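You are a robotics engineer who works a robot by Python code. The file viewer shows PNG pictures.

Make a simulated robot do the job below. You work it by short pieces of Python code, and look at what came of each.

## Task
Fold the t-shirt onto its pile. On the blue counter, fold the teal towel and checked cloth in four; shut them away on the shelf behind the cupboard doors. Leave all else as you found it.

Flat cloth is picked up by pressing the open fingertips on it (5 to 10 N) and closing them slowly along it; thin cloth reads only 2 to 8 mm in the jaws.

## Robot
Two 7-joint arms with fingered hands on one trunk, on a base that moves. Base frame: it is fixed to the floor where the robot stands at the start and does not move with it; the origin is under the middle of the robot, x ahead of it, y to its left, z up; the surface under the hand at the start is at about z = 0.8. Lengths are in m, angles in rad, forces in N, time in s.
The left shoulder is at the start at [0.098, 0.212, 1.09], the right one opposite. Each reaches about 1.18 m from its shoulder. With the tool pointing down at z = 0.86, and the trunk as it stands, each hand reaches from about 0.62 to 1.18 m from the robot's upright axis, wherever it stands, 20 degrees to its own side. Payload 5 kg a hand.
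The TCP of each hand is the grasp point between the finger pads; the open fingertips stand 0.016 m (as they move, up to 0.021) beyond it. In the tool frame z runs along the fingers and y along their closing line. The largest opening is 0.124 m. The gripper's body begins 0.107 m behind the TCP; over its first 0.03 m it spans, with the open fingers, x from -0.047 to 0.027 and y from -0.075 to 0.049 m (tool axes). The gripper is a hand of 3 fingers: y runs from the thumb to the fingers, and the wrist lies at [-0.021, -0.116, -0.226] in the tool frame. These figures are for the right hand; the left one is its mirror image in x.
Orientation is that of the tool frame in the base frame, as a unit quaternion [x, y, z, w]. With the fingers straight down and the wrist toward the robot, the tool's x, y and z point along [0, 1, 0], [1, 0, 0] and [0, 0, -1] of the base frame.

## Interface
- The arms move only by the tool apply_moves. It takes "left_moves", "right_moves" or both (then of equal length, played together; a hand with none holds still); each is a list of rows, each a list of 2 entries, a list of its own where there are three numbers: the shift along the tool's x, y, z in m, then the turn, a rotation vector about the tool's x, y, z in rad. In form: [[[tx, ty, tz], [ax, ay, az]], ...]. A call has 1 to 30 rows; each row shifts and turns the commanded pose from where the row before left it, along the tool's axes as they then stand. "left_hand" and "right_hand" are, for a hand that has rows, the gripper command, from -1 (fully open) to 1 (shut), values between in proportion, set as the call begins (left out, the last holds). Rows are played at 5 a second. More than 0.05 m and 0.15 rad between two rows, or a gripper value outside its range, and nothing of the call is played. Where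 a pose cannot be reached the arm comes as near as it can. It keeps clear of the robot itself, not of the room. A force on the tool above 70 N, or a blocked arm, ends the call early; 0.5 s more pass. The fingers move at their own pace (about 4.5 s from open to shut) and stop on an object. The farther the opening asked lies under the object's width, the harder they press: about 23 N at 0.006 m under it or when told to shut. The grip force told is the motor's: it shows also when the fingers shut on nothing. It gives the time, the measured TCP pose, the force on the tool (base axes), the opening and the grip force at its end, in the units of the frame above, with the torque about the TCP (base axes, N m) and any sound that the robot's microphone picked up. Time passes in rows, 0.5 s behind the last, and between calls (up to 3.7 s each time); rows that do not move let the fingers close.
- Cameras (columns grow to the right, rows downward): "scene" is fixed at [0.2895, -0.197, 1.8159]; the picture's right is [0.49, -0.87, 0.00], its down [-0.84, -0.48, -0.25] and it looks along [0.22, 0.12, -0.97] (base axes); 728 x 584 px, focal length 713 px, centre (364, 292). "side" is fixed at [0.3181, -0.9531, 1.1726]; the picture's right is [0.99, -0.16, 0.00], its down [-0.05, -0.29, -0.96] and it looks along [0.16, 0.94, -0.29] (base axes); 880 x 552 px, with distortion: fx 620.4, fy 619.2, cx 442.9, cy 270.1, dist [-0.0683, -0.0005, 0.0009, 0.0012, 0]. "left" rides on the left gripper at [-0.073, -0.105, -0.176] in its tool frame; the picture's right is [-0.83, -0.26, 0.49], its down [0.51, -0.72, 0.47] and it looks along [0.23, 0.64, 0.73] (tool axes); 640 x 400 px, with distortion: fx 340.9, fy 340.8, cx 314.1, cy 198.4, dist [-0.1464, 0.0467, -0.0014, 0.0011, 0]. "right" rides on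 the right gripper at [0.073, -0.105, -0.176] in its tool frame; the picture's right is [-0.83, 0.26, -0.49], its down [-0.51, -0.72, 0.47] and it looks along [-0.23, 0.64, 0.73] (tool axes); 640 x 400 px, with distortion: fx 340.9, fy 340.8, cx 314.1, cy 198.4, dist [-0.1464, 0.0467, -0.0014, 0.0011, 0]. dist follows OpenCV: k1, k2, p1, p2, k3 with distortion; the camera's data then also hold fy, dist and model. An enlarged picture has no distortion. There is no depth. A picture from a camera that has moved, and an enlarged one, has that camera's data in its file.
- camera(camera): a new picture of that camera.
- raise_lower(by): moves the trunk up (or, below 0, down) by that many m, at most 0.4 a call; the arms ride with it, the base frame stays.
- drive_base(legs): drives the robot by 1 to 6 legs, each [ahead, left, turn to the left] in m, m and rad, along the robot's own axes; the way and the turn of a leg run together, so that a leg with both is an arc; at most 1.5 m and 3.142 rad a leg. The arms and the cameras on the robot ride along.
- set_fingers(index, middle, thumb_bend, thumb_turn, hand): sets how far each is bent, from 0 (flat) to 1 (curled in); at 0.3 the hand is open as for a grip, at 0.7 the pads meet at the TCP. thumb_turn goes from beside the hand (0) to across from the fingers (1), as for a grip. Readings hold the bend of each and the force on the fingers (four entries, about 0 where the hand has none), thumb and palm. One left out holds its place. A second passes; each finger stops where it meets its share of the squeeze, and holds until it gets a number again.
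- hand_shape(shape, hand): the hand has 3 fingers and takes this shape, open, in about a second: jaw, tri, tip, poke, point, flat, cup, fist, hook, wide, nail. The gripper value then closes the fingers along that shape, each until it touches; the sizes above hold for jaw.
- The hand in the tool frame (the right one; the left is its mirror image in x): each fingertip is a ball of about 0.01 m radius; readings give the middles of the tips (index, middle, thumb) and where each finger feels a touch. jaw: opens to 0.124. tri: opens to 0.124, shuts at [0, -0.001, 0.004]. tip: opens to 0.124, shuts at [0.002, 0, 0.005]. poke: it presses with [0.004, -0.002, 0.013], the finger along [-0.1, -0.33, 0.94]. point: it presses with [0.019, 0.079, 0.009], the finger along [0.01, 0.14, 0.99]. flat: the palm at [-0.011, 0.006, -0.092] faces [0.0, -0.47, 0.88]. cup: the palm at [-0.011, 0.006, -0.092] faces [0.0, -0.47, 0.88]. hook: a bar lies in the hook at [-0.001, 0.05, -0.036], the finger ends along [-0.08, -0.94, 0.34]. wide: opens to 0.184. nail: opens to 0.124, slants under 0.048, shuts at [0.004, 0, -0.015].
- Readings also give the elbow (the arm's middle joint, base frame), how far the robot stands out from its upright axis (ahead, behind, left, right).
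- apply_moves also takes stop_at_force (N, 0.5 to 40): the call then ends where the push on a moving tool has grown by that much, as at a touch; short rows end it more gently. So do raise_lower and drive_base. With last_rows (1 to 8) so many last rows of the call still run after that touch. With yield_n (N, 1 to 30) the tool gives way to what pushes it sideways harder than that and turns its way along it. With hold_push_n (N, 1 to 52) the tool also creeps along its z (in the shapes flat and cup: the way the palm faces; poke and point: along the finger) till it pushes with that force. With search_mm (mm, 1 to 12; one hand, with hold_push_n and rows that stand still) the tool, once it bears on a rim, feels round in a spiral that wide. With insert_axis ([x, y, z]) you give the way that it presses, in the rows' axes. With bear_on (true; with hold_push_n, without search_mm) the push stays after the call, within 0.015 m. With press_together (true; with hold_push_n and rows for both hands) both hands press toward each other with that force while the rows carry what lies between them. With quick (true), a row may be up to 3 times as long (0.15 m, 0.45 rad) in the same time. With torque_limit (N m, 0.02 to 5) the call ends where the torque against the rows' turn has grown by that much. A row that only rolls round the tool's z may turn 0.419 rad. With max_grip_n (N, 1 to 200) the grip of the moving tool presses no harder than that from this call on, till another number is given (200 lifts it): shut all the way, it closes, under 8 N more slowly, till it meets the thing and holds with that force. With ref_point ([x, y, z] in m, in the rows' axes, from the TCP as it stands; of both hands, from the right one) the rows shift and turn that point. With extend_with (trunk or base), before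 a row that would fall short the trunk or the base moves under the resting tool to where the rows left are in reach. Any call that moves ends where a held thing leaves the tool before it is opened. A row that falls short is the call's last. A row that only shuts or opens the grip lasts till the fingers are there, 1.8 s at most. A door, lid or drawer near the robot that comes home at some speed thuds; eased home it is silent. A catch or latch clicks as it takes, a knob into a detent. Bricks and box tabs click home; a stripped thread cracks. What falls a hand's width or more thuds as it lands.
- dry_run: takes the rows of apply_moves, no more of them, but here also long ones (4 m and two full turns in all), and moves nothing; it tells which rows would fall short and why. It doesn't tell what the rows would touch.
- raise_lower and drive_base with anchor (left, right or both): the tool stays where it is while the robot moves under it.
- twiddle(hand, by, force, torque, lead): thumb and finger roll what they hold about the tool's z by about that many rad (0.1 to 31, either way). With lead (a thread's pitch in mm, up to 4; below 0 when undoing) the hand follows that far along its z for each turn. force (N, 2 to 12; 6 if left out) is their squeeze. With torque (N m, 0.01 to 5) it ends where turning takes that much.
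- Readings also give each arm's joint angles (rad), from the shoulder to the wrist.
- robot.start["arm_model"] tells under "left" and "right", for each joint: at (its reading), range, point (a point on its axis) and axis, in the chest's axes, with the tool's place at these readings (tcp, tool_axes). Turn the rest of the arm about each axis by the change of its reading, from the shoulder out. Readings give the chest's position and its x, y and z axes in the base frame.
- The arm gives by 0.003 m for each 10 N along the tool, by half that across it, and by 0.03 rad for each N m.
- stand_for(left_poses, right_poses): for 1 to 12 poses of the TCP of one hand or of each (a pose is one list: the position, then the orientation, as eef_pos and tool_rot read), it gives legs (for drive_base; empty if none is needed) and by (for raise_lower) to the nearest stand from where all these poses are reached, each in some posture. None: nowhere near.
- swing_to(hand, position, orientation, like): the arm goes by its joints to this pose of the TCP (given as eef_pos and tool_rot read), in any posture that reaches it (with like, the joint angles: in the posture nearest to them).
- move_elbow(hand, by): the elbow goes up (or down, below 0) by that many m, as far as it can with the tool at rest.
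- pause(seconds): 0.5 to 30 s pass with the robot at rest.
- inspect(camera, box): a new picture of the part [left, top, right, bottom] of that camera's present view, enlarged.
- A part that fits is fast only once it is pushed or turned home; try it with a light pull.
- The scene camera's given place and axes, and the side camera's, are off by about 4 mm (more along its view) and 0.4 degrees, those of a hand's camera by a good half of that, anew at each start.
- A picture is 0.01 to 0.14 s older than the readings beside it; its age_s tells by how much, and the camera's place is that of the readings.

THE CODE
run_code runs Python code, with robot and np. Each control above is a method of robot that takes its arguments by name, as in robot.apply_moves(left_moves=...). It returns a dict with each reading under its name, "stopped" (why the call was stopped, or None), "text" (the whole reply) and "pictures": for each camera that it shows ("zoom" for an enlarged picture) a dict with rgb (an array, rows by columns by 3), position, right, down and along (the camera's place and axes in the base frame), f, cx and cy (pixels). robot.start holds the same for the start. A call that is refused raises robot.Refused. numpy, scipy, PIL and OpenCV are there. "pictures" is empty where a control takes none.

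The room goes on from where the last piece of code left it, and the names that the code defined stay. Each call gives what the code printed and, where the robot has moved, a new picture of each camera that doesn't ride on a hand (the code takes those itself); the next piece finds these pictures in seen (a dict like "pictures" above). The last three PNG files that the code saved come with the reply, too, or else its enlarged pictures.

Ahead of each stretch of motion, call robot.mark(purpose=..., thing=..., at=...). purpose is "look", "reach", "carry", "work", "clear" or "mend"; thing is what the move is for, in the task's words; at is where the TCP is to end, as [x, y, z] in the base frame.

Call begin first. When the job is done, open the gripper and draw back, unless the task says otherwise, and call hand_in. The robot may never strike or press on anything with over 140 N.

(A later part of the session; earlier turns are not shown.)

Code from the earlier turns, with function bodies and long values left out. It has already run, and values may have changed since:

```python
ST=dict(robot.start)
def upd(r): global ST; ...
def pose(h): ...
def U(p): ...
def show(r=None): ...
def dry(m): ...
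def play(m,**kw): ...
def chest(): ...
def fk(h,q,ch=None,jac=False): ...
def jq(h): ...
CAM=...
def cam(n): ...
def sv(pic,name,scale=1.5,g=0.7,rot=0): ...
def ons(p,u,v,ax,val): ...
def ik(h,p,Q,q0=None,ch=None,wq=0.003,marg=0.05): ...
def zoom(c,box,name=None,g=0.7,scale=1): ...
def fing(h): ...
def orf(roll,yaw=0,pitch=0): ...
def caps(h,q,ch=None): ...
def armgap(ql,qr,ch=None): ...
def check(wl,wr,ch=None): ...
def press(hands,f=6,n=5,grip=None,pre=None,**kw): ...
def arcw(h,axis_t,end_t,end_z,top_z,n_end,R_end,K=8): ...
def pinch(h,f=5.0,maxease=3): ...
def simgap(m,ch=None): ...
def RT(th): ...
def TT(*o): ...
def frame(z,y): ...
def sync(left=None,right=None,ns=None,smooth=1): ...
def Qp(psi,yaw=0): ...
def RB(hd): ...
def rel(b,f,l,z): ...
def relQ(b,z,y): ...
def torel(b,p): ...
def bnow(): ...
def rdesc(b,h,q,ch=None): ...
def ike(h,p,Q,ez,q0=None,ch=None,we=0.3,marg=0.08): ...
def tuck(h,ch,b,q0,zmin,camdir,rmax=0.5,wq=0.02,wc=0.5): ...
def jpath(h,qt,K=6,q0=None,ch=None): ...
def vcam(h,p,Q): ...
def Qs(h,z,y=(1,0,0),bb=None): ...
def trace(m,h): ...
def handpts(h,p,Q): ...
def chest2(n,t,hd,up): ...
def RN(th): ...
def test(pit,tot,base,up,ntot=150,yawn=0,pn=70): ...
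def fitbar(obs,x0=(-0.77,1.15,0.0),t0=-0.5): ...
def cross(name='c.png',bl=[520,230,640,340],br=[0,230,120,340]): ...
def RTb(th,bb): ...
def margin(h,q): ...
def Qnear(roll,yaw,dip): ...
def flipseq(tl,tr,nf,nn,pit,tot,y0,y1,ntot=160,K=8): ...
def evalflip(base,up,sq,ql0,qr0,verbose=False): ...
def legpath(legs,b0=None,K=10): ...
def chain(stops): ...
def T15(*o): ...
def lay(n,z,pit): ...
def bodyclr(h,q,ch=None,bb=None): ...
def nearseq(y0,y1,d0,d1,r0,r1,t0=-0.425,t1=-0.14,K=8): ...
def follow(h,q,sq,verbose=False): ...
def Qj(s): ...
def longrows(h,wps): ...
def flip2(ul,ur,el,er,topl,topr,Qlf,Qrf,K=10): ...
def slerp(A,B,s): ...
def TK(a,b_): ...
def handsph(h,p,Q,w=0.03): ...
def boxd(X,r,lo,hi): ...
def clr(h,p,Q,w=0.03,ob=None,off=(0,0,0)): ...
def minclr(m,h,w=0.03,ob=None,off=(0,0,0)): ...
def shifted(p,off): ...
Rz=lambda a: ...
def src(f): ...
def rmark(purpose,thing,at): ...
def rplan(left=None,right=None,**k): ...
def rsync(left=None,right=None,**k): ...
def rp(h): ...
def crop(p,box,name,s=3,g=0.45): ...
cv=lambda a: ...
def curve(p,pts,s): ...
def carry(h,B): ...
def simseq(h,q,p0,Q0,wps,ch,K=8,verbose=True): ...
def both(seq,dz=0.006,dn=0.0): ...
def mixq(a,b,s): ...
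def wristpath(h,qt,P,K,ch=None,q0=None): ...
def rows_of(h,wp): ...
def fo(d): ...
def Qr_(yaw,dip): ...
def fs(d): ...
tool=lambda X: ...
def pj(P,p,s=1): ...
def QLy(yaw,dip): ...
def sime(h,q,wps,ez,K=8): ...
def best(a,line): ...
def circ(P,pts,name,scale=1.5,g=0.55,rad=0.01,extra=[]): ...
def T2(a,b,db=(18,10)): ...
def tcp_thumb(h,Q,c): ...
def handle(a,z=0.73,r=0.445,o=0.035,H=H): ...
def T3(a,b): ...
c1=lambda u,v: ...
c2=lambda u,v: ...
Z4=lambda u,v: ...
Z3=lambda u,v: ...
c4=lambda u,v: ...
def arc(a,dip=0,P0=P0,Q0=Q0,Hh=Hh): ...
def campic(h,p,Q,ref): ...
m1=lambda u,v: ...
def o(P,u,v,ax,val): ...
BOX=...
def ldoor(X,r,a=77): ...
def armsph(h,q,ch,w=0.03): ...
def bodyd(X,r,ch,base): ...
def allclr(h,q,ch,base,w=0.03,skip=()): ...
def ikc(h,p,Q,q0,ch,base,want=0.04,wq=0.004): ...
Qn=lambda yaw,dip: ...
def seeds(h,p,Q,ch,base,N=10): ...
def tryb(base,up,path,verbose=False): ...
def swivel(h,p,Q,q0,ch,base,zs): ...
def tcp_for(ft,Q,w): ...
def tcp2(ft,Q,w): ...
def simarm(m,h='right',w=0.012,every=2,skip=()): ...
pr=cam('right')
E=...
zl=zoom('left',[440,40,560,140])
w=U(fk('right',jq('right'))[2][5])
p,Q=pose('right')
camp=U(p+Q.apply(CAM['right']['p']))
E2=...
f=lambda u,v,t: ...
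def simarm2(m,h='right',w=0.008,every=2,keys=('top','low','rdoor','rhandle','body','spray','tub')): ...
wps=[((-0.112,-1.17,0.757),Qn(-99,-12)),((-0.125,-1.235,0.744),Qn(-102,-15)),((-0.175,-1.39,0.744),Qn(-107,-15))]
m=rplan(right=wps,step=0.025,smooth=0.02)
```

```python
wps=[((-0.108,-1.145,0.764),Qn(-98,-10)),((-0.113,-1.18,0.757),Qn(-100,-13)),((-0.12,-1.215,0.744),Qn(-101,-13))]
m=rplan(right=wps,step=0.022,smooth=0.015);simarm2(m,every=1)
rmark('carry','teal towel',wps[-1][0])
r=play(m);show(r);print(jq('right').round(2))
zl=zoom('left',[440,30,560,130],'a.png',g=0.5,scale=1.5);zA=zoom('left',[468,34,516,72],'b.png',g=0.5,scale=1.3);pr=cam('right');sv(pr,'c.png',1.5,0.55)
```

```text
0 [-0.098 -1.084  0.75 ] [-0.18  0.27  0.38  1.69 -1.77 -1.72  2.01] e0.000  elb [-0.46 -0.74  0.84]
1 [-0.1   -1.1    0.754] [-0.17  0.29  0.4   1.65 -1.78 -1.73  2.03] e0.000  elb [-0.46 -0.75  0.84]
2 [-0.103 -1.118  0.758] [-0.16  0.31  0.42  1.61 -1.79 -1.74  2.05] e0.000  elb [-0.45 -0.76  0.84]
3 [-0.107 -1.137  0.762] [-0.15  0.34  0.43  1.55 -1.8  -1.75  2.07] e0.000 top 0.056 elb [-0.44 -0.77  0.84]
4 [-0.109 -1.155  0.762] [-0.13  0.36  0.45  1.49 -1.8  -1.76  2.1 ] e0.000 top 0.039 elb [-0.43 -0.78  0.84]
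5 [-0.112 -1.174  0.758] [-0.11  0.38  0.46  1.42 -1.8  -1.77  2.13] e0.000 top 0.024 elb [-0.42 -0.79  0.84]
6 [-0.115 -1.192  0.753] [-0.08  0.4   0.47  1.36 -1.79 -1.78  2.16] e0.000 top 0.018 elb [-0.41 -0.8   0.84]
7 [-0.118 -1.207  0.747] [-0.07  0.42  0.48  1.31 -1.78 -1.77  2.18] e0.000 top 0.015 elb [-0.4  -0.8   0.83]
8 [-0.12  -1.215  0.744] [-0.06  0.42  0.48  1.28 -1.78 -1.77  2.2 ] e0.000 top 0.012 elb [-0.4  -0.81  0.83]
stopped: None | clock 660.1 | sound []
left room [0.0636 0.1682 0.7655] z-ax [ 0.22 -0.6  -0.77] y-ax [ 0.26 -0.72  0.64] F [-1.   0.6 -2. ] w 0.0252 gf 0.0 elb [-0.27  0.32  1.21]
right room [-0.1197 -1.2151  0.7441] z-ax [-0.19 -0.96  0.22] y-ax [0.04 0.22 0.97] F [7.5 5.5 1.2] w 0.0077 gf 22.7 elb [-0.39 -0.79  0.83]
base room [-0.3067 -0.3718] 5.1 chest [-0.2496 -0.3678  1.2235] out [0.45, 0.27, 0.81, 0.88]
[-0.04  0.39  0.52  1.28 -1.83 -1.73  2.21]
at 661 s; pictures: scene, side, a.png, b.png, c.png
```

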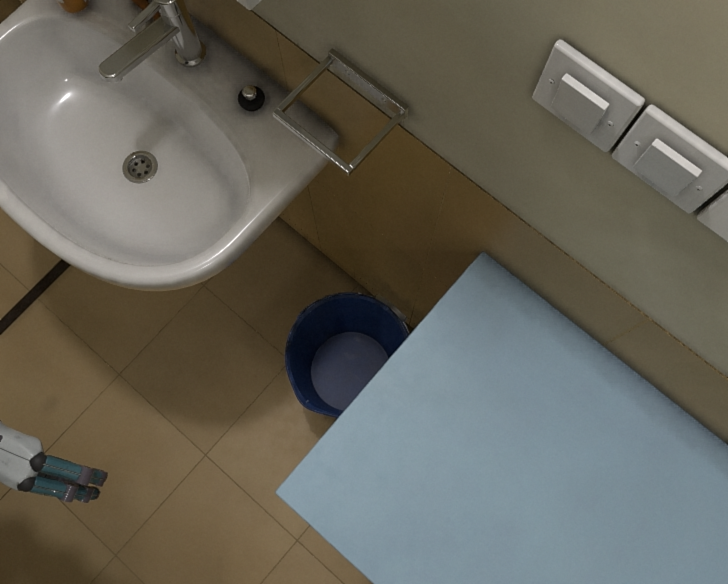

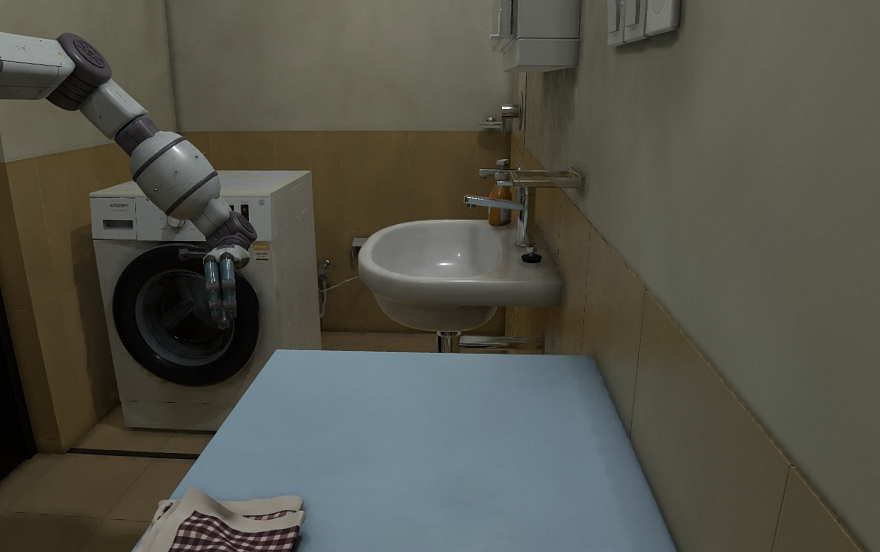

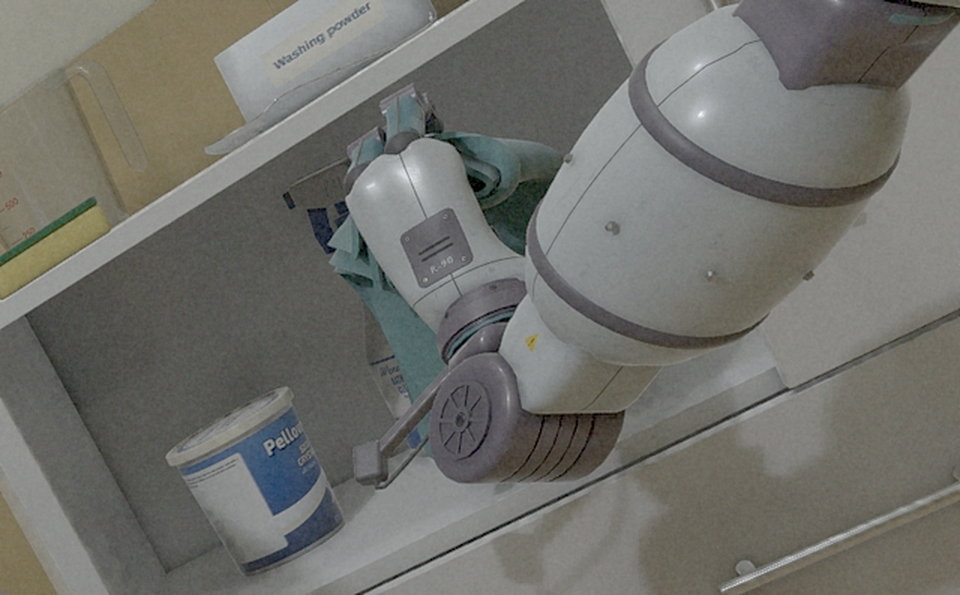

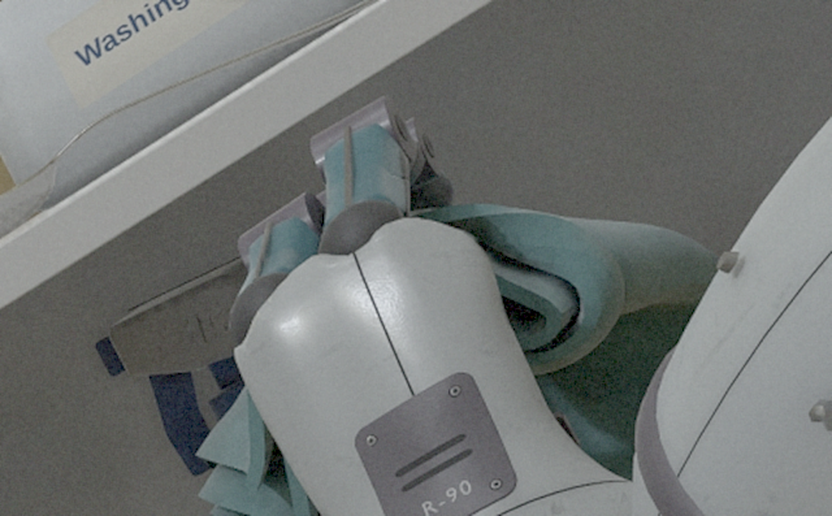

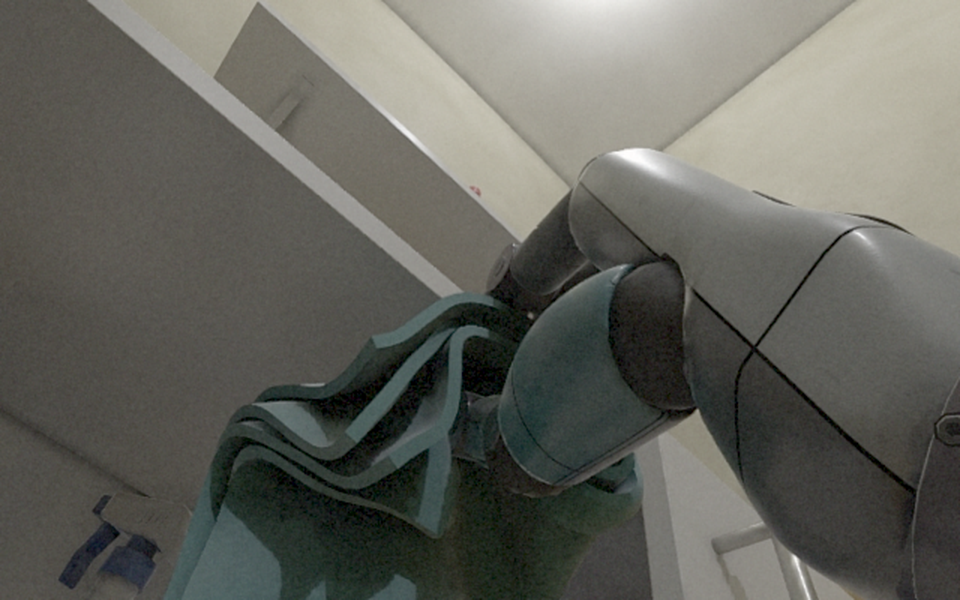

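```python
g=lambda u,v,ax,val:ons(pr,u/1.5,v/1.5,ax,val).round(3)
for t in(-1.19,-1.21,-1.23):print(t,'lower edge',g(90,2,1,t),g(400,265,1,t),g(440,297,1,t))
print('back wall top',g(0,408,2,0.793),g(130,487,2,0.793))
print('door edge front',g(660,445,1,-1.19),g(683,590,1,-1.19),' rear',g(640,520,1,-1.208),g(650,590,1,-1.208))
print('handle',g(800,590,1,-1.155))
print('nozzle',TT((pr,101/1.5,505/1.5),(zA,108/1.3,357/1.3)))
print('trigger tip',TT((pr,66/1.5,586/1.5),(zA,195/1.3,472/1.3)))
print('collar',TT((pr,125/1.5,565/1.5),(zA,225/1.3,385/1.3)))
print('tub bottom',ons(zl,300/1.5,557/1.5,2,0.502).round(3),ons(zl,344/1.5,522/1.5,2,0.502).round(3),'back-left corner',ons(zl,165/1.5,572/1.5,2,0.502).round(3))
```

```text
-1.19 lower edge [ 0.072 -1.19   0.751] [-0.057 -1.19   0.752] [-0.077 -1.19   0.752]
-1.21 lower edge [ 0.089 -1.21   0.779] [-0.064 -1.21   0.779] [-0.087 -1.21   0.78 ]
-1.23 lower edge [ 0.106 -1.23   0.807] [-0.071 -1.23   0.807] [-0.098 -1.23   0.808]
back wall top [ 0.077 -1.607  0.793] [-0.049 -1.613  0.793]
door edge front [-0.229 -1.19   0.777] [-0.23  -1.19   0.701]  rear [-0.231 -1.208  0.74 ] [-0.234 -1.208  0.706]
handle [-0.271 -1.155  0.707]
nozzle (array([-0.0323, -1.5343,  0.7435]), [0.0031, 0.0031])
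trigger tip (array([-0.0425, -1.5165,  0.6862]), [0.0054, 0.0054])
collar (array([-0.0654, -1.5053,  0.7097]), [0.0059, 0.0059])
tub bottom [ 0.076 -1.29   0.502] [ 0.039 -1.336  0.502] back-left corner [ 0.206 -1.523  0.502]
at 661 s; pictures: none, as the robot has not moved
```

```python
f=lambda u,v,t:ons(zl,u/1.5,v/1.5,1,t).round(3)
w=U(fk('right',jq('right'))[2][5]);print(w.round(3),'wrist low',f(470,483,w[1]),f(560,480,w[1]),f(610,455,w[1]),'cam',f(375,487,-1.07))
zB=zoom('left',[440,100,500,140],'b.png',g=0.6,scale=1.4)
BOX['top']=([-0.71,-1.6,0.792],[0.24,-1.215,0.812]);BOX['low']=([-0.71,-1.6,0.0],[0.24,-1.21,0.504]);BOX['rdoor']=([-0.71,-1.212,0.475],[-0.23,-1.187,0.812]);BOX['rhandle']=([-0.285,-1.19,0.60],[-0.266,-1.148,0.772]);BOX['spray']=([-0.108,-1.56,0.5],[-0.015,-1.475,0.77])
wps=[((-0.145,-1.30,0.743),Qn(-106,-13)),((-0.18,-1.395,0.743),Qn(-111,-13))]
m=rplan(right=wps,step=0.022,smooth=0.015);simarm2(m,every=1);dry(m)
```

```text
[-0.104 -1.021  0.58 ] wrist low [-0.056 -1.021  0.55 ] [-0.1   -1.021  0.524] [-0.129 -1.021  0.525] cam [-0.005 -1.07   0.567]
0 [-0.122 -1.224  0.744] [-0.03  0.4   0.53  1.26 -1.82 -1.73  2.22] e0.000 top 0.011 elb [-0.39 -0.8   0.83]
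1 [-0.127 -1.24   0.744] [-0.02  0.42  0.55  1.22 -1.81 -1.72  2.23] e0.000 top 0.006 elb [-0.38 -0.8   0.83]
2 [-0.133 -1.259  0.744] [-0.    0.44  0.56  1.17 -1.79 -1.72  2.25] e0.000 top -0.000 elb [-0.37 -0.81  0.83]
3 [-0.138 -1.278  0.743] [ 0.02  0.46  0.57  1.12 -1.78 -1.71  2.27] e0.000 top -0.000 elb [-0.36 -0.82  0.83]
4 [-0.144 -1.297  0.743] [ 0.04  0.48  0.58  1.06 -1.77 -1.7   2.29] e0.000 top -0.000 elb [-0.35 -0.83  0.83]
5 [-0.151 -1.315  0.743] [ 0.06  0.51  0.59  0.99 -1.76 -1.7   2.31] e0.000 top -0.000 low 0.055 elb [-0.34 -0.84  0.83]
6 [-0.157 -1.334  0.743] [ 0.08  0.53  0.6   0.93 -1.75 -1.69  2.34] e0.000 top -0.000 low 0.041 rdoor 0.060 rhandle 0.054 elb [-0.33 -0.85  0.84]
7 [-0.164 -1.352  0.743] [ 0.11  0.56  0.61  0.85 -1.74 -1.68  2.37] e0.000 top -0.000 low 0.029 rdoor 0.051 rhandle 0.043 elb [-0.32 -0.86  0.84]
8 [-0.171 -1.371  0.743] [ 0.14  0.59  0.61  0.76 -1.73 -1.68  2.41] e0.000 top -0.000 low 0.021 rdoor 0.040 rhandle 0.035 elb [-0.3  -0.87  0.84]
9 [-0.177 -1.387  0.743] [ 0.18  0.62  0.61  0.68 -1.73 -1.67  2.45] e0.000 top -0.000 low 0.016 rdoor 0.029 rhandle 0.030 elb [-0.28 -0.88  0.85]
10 [-0.18  -1.395  0.743] [ 0.2   0.64  0.61  0.63 -1.73 -1.67  2.47] e0.000 top -0.000 low 0.015 rdoor 0.024 rhandle 0.029 elb [-0.27 -0.89  0.85]
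every row is in reach
right fingertips at the last pose, as now bent (base frame): [[-0.447, -1.337, 0.759], [-0.467, -1.325, 0.757], [-0.454, -1.335, 0.735]]
at 661 s; pictures: scene, side, b.png
```

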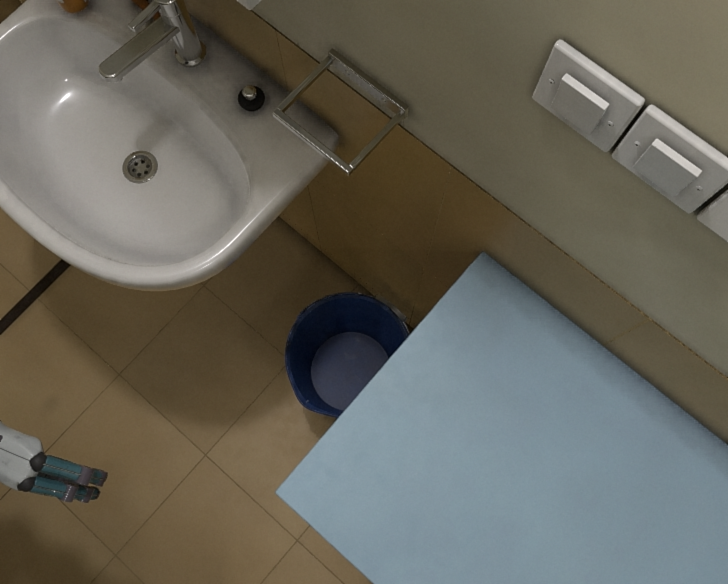

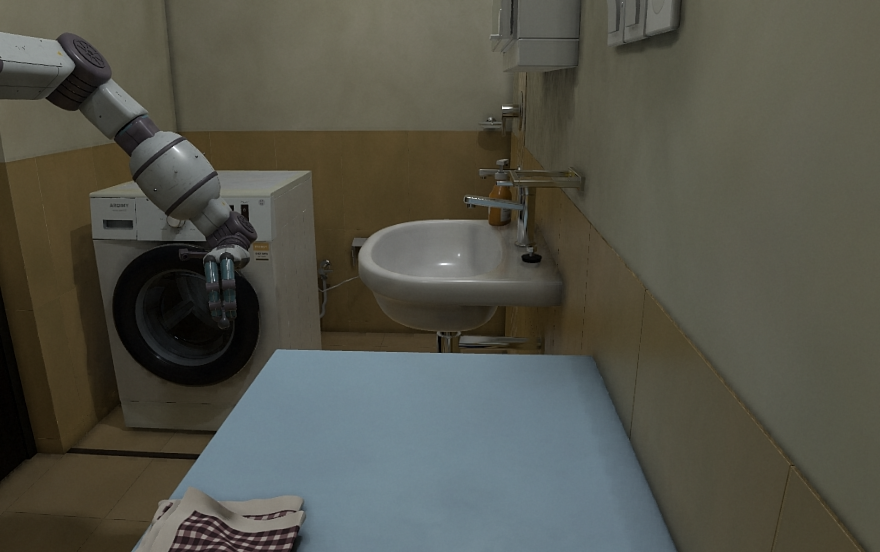

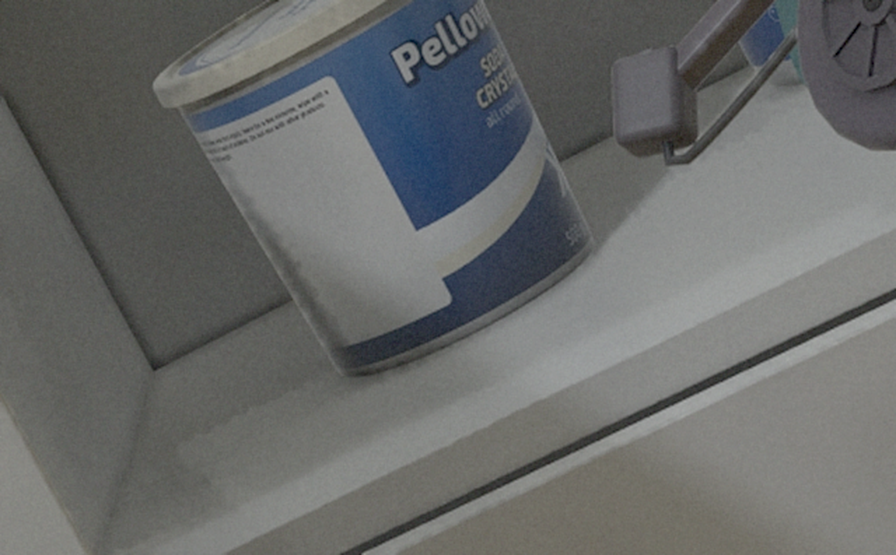

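```python
rmark('carry','teal towel',wps[-1][0])
r=play(m);show(r);print(jq('right').round(2))
zl=zoom('left',[450,30,570,130],'a.png',g=0.5,scale=1.5);pr=cam('right');sv(pr,'c.png',1.5,0.55)
D,a,A,pts=allclr('right',jq('right'),chest(),bnow(),0.008);print({k:round(v.min(),3) for k,v in D.items() if v.min()<0.1})
```

```text
stopped: None | clock 663.9 | sound []
left room [0.0635 0.1681 0.7655] z-ax [ 0.22 -0.6  -0.77] y-ax [ 0.26 -0.72  0.64] F [-1.2  0.5 -2.1] w 0.0252 gf 0.0 elb [-0.27  0.32  1.21]
right room [-0.1802 -1.3944  0.7442] z-ax [-0.35 -0.91  0.23] y-ax [0.08 0.21 0.97] F [8.1 5.4 1. ] w 0.0077 gf 22.7 elb [-0.27 -0.89  0.85]
base room [-0.3066 -0.3718] 5.1 chest [-0.2499 -0.3676  1.2235] out [0.45, 0.27, 0.81, 1.05]
[ 0.19  0.65  0.59  0.63 -1.71 -1.68  2.47]
{'top': np.float64(-0.001), 'items': np.float64(0.022), 'low': np.float64(0.015), 'rdoor': np.float64(0.023), 'rhandle': np.float64(0.028), 'tub': np.float64(0.088), 'spray': np.float64(0.09), 'drawer': np.float64(0.039)}
at 664 s; pictures: scene, side, a.png, c.png
```

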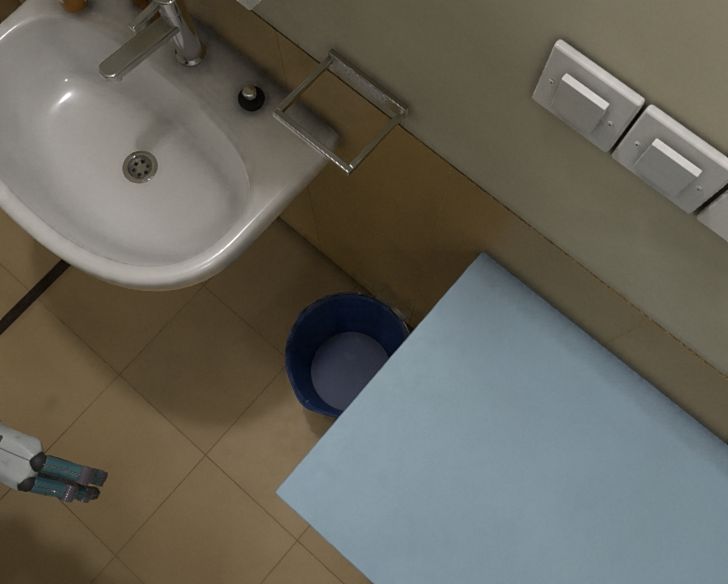

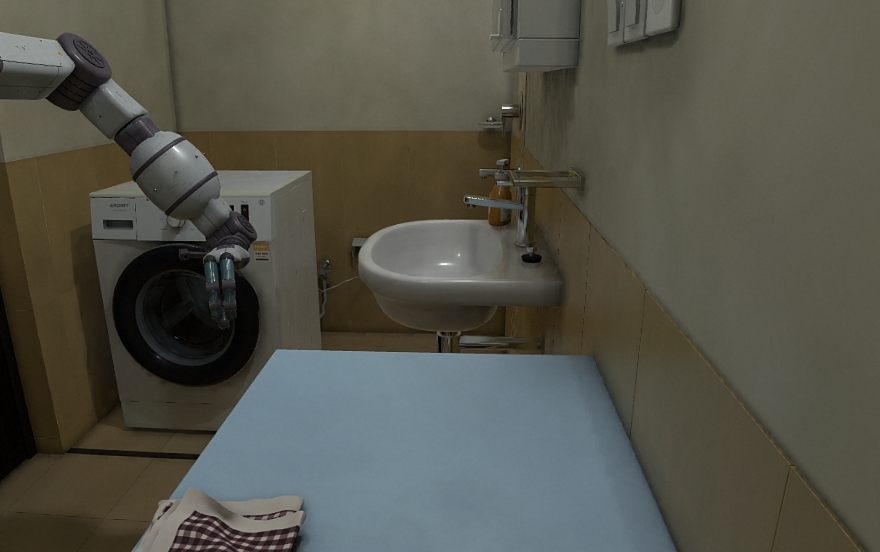

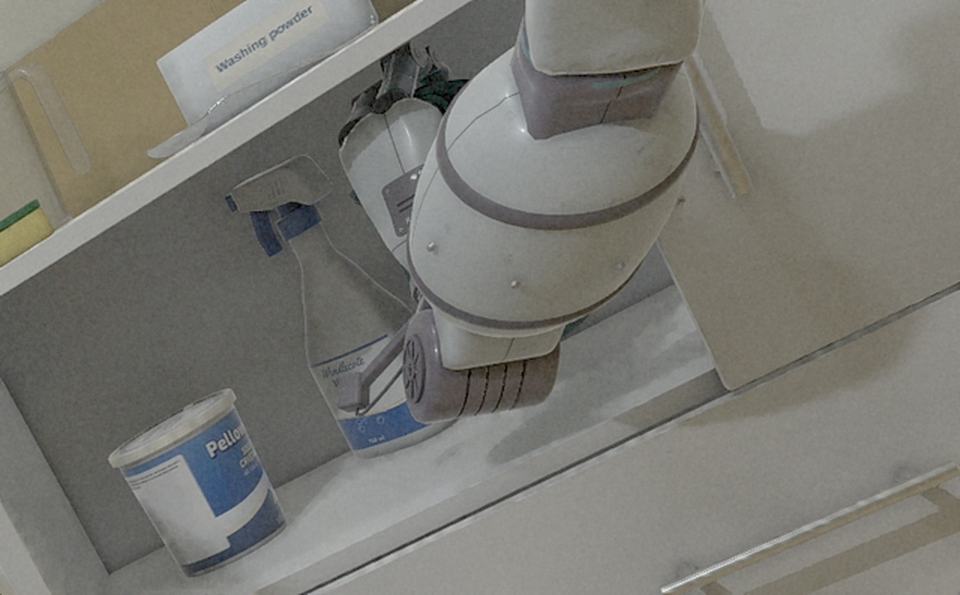

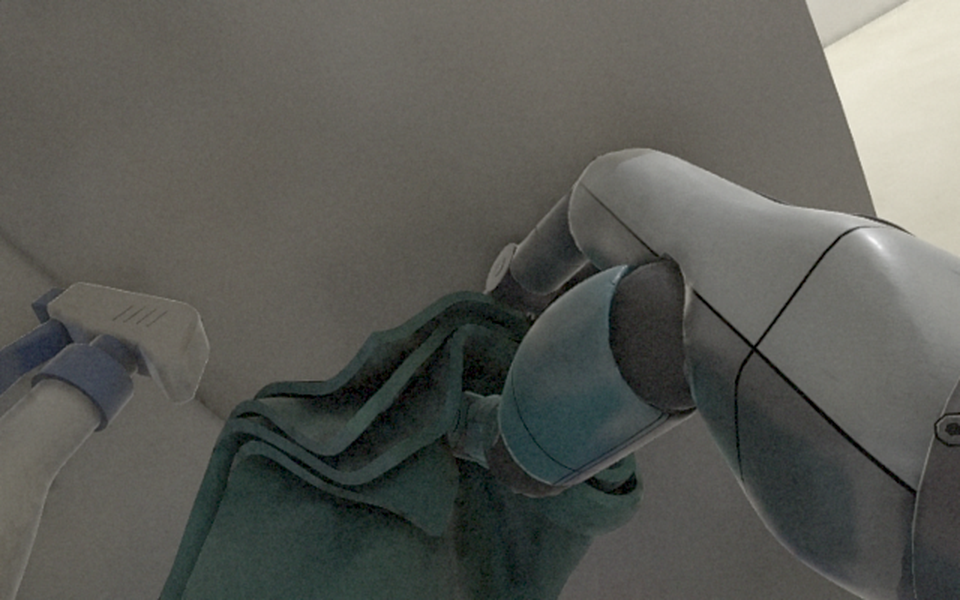

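```python
wps=[((-0.175,-1.355,0.724),Qn(-110,-7)),((-0.163,-1.295,0.665),Qn(-108,4)),((-0.15,-1.245,0.60),Qn(-105,14)),((-0.143,-1.222,0.572),Qn(-104,18))]
m=rplan(right=wps,step=0.02,smooth=0.02);simarm2(m,every=1,keys=('top','low','rdoor','rhandle','body','drawer'))
rr=dry(m);assert 'every row is in reach' in rr['text']
rmark('carry','teal towel',wps[-1][0])
r=play(m);show(r);print(jq('right').round(2))
zl=zoom('left',[450,50,570,150],'a.png',g=0.5,scale=1.5);pr=cam('right');sv(pr,'c.png',1.5,0.55)
```

```text
0 [-0.179 -1.387  0.74 ] [ 0.16  0.62  0.6   0.7  -1.7  -1.66  2.43] e0.000 top 0.002 low 0.017 rdoor 0.029 rhandle 0.029 drawer 0.040 elb [-0.29 -0.88  0.85]
1 [-0.177 -1.373  0.733] [ 0.12  0.59  0.61  0.8  -1.68 -1.65  2.39] e0.000 top 0.007 low 0.024 rdoor 0.043 rhandle 0.035 drawer 0.041 elb [-0.31 -0.87  0.84]
2 [-0.175 -1.358  0.724] [ 0.09  0.55  0.61  0.89 -1.66 -1.62  2.34] e0.000 top 0.014 low 0.034 rdoor 0.051 rhandle 0.046 drawer 0.045 elb [-0.32 -0.85  0.84]
3 [-0.173 -1.344  0.713] [ 0.07  0.51  0.61  0.95 -1.65 -1.61  2.31] e0.000 top 0.023 low 0.046 rdoor 0.057 rhandle 0.058 drawer 0.051 elb [-0.34 -0.84  0.83]
4 [-0.17  -1.331  0.7  ] [ 0.06  0.48  0.61  1.   -1.63 -1.59  2.3 ] e0.000 top 0.034 low 0.057 rdoor 0.056 drawer 0.058 elb [-0.34 -0.83  0.83]
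5 [-0.168 -1.318  0.687] [ 0.05  0.46  0.61  1.05 -1.62 -1.57  2.28] e0.000 top 0.045 low 0.057 rdoor 0.058 elb [-0.35 -0.82  0.82]
6 [-0.165 -1.305  0.675] [ 0.05  0.43  0.6   1.09 -1.6  -1.56  2.26] e0.000 top 0.056 rdoor 0.060 elb [-0.36 -0.81  0.82]
7 [-0.162 -1.293  0.661] [ 0.04  0.41  0.6   1.12 -1.58 -1.54  2.25] e0.000  elb [-0.36 -0.8   0.81]
8 [-0.159 -1.281  0.647] [ 0.04  0.38  0.59  1.14 -1.57 -1.52  2.25] e0.000 rdoor 0.058 elb [-0.37 -0.79  0.81]
9 [-0.157 -1.27   0.633] [ 0.04  0.37  0.58  1.16 -1.56 -1.51  2.25] e0.000 rdoor 0.057 elb [-0.37 -0.78  0.81]
10 [-0.154 -1.259  0.618] [ 0.04  0.35  0.57  1.18 -1.54 -1.49  2.24] e0.000 rdoor 0.057 elb [-0.37 -0.77  0.81]
11 [-0.151 -1.248  0.604] [ 0.04  0.33  0.56  1.19 -1.53 -1.47  2.24] e0.000 low 0.059 rdoor 0.057 elb [-0.37 -0.76  0.8 ]
12 [-0.147 -1.237  0.59 ] [ 0.04  0.31  0.55  1.2  -1.52 -1.46  2.24] e0.000 low 0.051 rdoor 0.057 elb [-0.38 -0.76  0.8 ]
13 [-0.145 -1.227  0.578] [ 0.04  0.3   0.54  1.21 -1.51 -1.45  2.24] e0.000 low 0.042 rdoor 0.059 elb [-0.38 -0.75  0.8 ]
14 [-0.143 -1.222  0.572] [ 0.04  0.29  0.54  1.21 -1.5  -1.44  2.24] e0.000 low 0.037 drawer 0.057 elb [-0.38 -0.75  0.8 ]
every row is in reach
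right fingertips at the last pose, as now bent (base frame): [[-0.378, -1.182, 0.585], [-0.399, -1.171, 0.583], [-0.38, -1.169, 0.563]]
stopped: None | clock 669.3 | sound []
left room [0.0636 0.1682 0.7654] z-ax [ 0.22 -0.6  -0.77] y-ax [ 0.26 -0.72  0.64] F [-1.1  0.6 -2. ] w 0.0252 gf 0.1 elb [-0.27  0.32  1.21]
right room [-0.1422 -1.2217  0.5724] z-ax [-0.23 -0.92 -0.31] y-ax [-0.07 -0.3   0.95] F [5.3 4.  1.1] w 0.007 gf 22.9 elb [-0.37 -0.74  0.79]
base room [-0.3066 -0.3718] 5.1 chest [-0.2498 -0.3675  1.2237] out [0.45, 0.27, 0.81, 0.89]
[ 0.04  0.28  0.56  1.22 -1.51 -1.43  2.23]
at 670 s; pictures: scene, side, a.png, c.png
```

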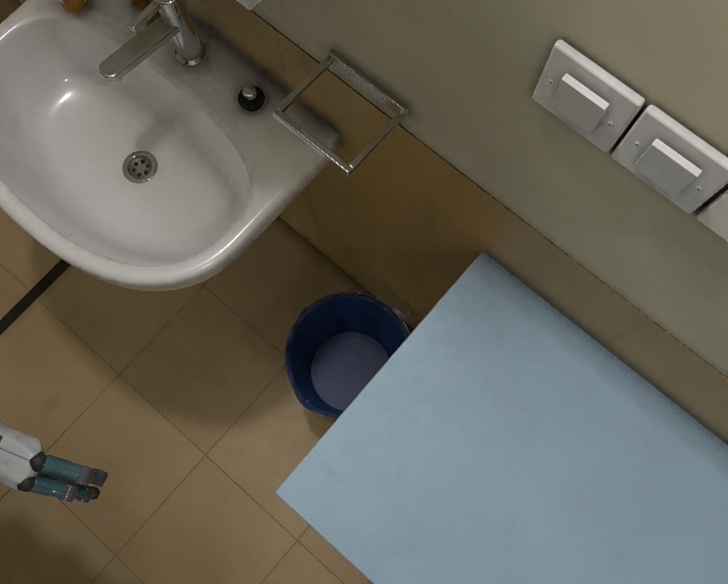

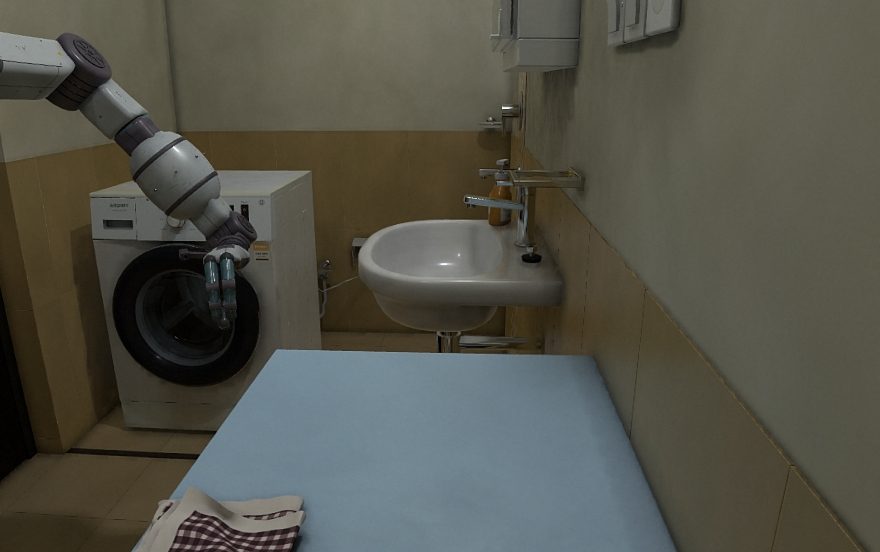

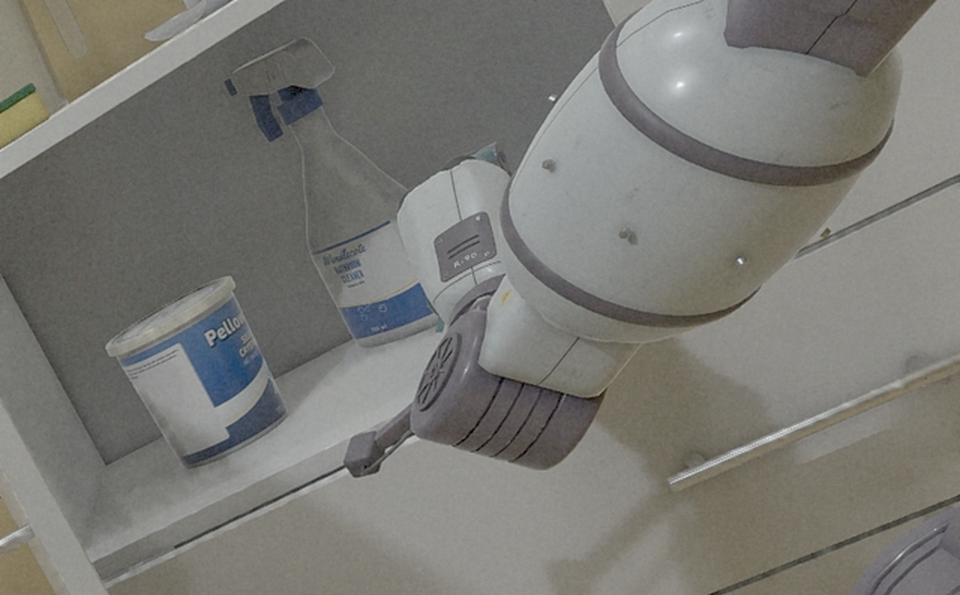

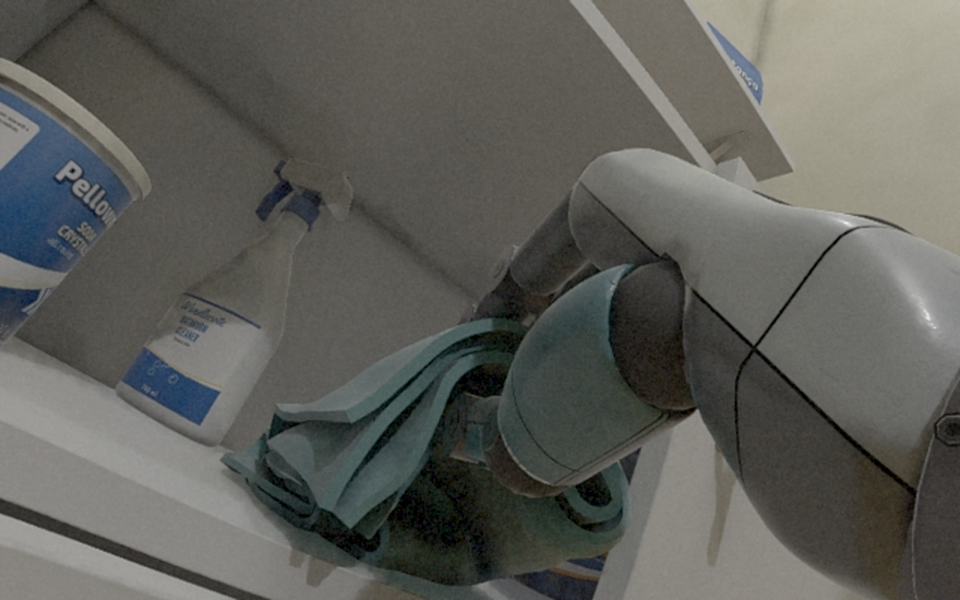

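```python
zr=zoom('right',[130,200,450,400],'c.png',scale=1.6,g=0.45);zr2=zoom('right',[140,255,300,400],'b.png',scale=1.6,g=0.42)
g=lambda u,v,ax,val:ons(pr,u/1.5,v/1.5,ax,val).round(3)
print(U(pr['position']))
print('shelf front edge',g(0,428,1,-1.219),g(200,525,1,-1.219),g(320,575,1,-1.219),'lower',g(0,497,1,-1.219))
print('spray bottom',TT((pr,118/1.5,392/1.5),(zl,358/1.5,346/1.5)),TT((pr,146/1.5,346/1.5),(zl,339/1.5,308/1.5)))
print('tub P',TT((pr,58/1.5,180/1.5),(zl,189/1.5,348/1.5)),'tub label corner',TT((pr,38/1.5,128/1.5),(zl,183/1.5,342/1.5)))
print('back-left-top',g(95,3,2,0.792),'far corner',g(222,460,2,0.505),g(222,460,2,0.515))
```

```text
[-0.0234 -1.0457  0.527 ]
shelf front edge [-0.007 -1.219  0.493] [-0.068 -1.219  0.491] [-0.113 -1.219  0.49 ] lower [-0.017 -1.219  0.478]
spray bottom (array([-0.0283, -1.4601,  0.4995]), [0.0039, 0.0039]) (array([-0.0279, -1.4733,  0.5353]), [0.0028, 0.0028])
tub P (array([ 0.0741, -1.398 ,  0.5846]), [0.0105, 0.0105]) tub label corner (array([ 0.0782, -1.3515,  0.5955]), [0.0035, 0.0035])
back-left-top [ 0.2   -1.606  0.792] far corner [-0.078 -1.281  0.505] [-0.053 -1.174  0.515]
at 670 s; pictures: c.png, b.png
```

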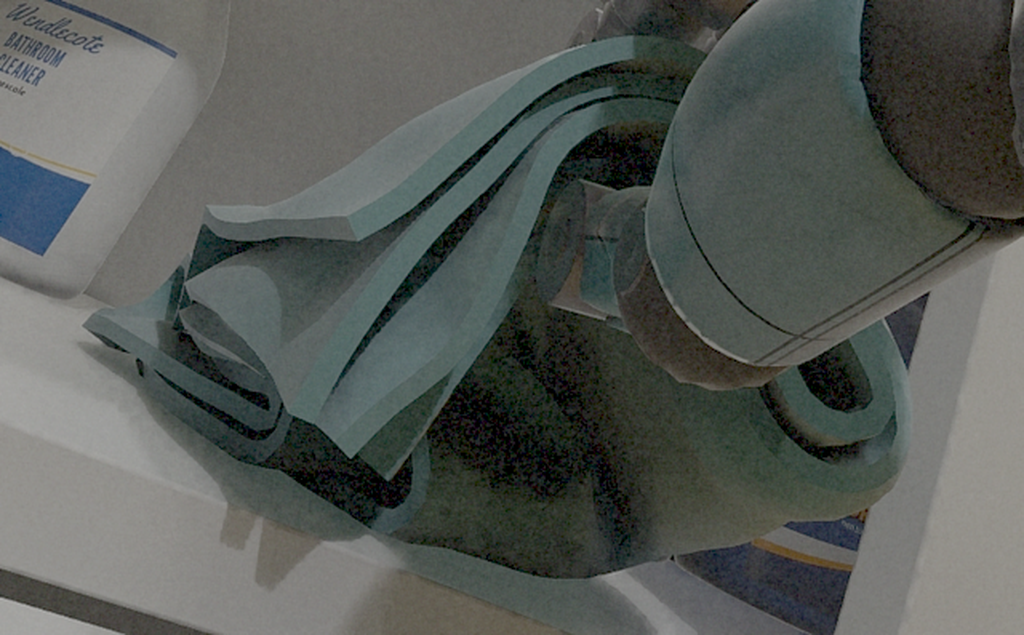

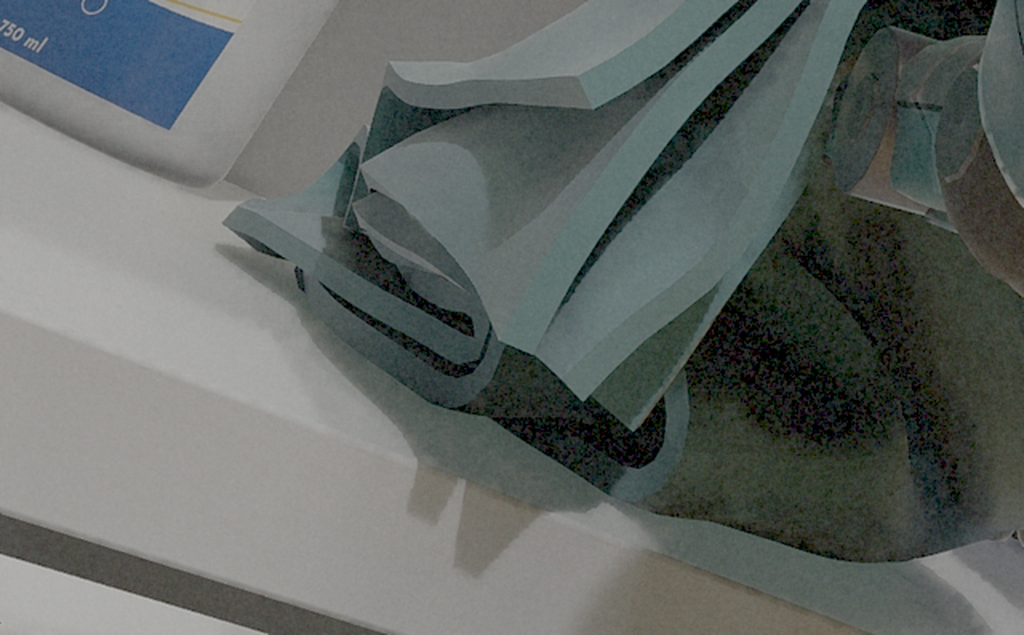

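```python
zA=zoom('left',[490,92,520,112],'a.png',g=0.5,scale=1.4)
print('far corner',TT((zr2,224/1.6,220/1.6),(zl,437/1.5,328/1.5)))
for nm,uv in dict(shadow=(216,246),sprayR=(205,192),sprayL=(0,108),touch1=(455,408),touch2=(615,500),belly=(880,560)).items():
    print(nm,[ons(zr2,uv[0]/1.6,uv[1]/1.6,2,z).round(3) for z in(0.492,0.497,0.502)])
```

```text
far corner (array([-0.0824, -1.3151,  0.5066]), [0.0054, 0.0054])
shadow [array([-0.098, -1.364,  0.492]), array([-0.087, -1.319,  0.497]), array([-0.076, -1.273,  0.502])]
sprayR [array([-0.111, -1.467,  0.492]), array([-0.098, -1.407,  0.497]), array([-0.086, -1.347,  0.502])]
sprayL [array([-0.055, -1.455,  0.492]), array([-0.05 , -1.397,  0.497]), array([-0.046, -1.338,  0.502])]
touch1 [array([-0.128, -1.284,  0.492]), array([-0.113, -1.25 ,  0.497]), array([-0.098, -1.216,  0.502])]
touch2 [array([-0.149, -1.257,  0.492]), array([-0.131, -1.227,  0.497]), array([-0.113, -1.197,  0.502])]
belly [array([-0.243, -1.301,  0.492]), array([-0.212, -1.265,  0.497]), array([-0.18 , -1.228,  0.502])]
at 670 s; pictures: a.png
```

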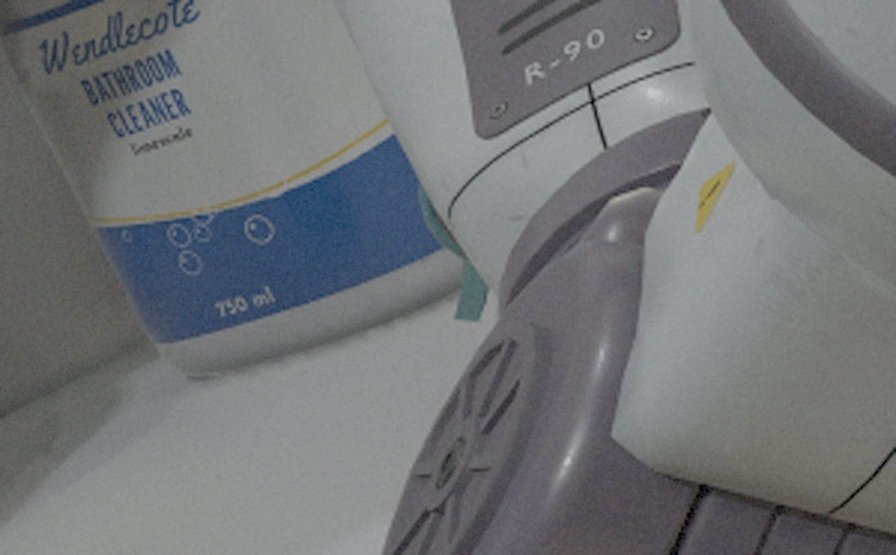

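```python
wps=[((-0.138,-1.205,0.55),Qn(-103,21)),((-0.136,-1.192,0.526),Qn(-103,22))]
m=rplan(right=wps,n=6,smooth=0.01);simarm2(m,every=2,keys=('top','low','rdoor','rhandle','body','drawer'))
rmark('carry','teal towel',wps[-1][0])
r=play(m);show(r)
pr=cam('right');sv(pr,'a.png',1.5,0.55);zr=zoom('right',[110,180,450,400],'c.png',scale=1.6,g=0.45);zl=zoom('left',[470,70,560,140],'b.png',g=0.5,scale=1.3)
```

```text
1 [-0.14  -1.212  0.56 ] [ 0.05  0.27  0.54  1.22 -1.51 -1.41  2.24] e0.000 low 0.031 drawer 0.049 elb [-0.38 -0.74  0.79]
3 [-0.137 -1.199  0.54 ] [ 0.06  0.25  0.53  1.2  -1.5  -1.41  2.26] e0.000 low 0.014 drawer 0.031 elb [-0.37 -0.73  0.79]
5 [-0.136 -1.192  0.526] [ 0.07  0.25  0.52  1.17 -1.51 -1.41  2.28] e0.000 low 0.010 drawer 0.021 elb [-0.37 -0.73  0.78]
stopped: None | clock 671.4 | sound []
left room [0.0636 0.1682 0.7655] z-ax [ 0.22 -0.6  -0.77] y-ax [ 0.26 -0.72  0.64] F [-1.1  0.6 -2. ] w 0.0252 gf 0.1 elb [-0.27  0.32  1.21]
right room [-0.1363 -1.1929  0.5256] z-ax [-0.21 -0.91 -0.37] y-ax [-0.08 -0.36  0.93] F [4.9 4.1 1.2] w 0.0069 gf 22.7 elb [-0.37 -0.73  0.78]
base room [-0.3066 -0.3718] 5.1 chest [-0.2497 -0.3677  1.2237] out [0.45, 0.27, 0.81, 0.86]
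at 671 s; pictures: scene, side, a.png, c.png, b.png
```

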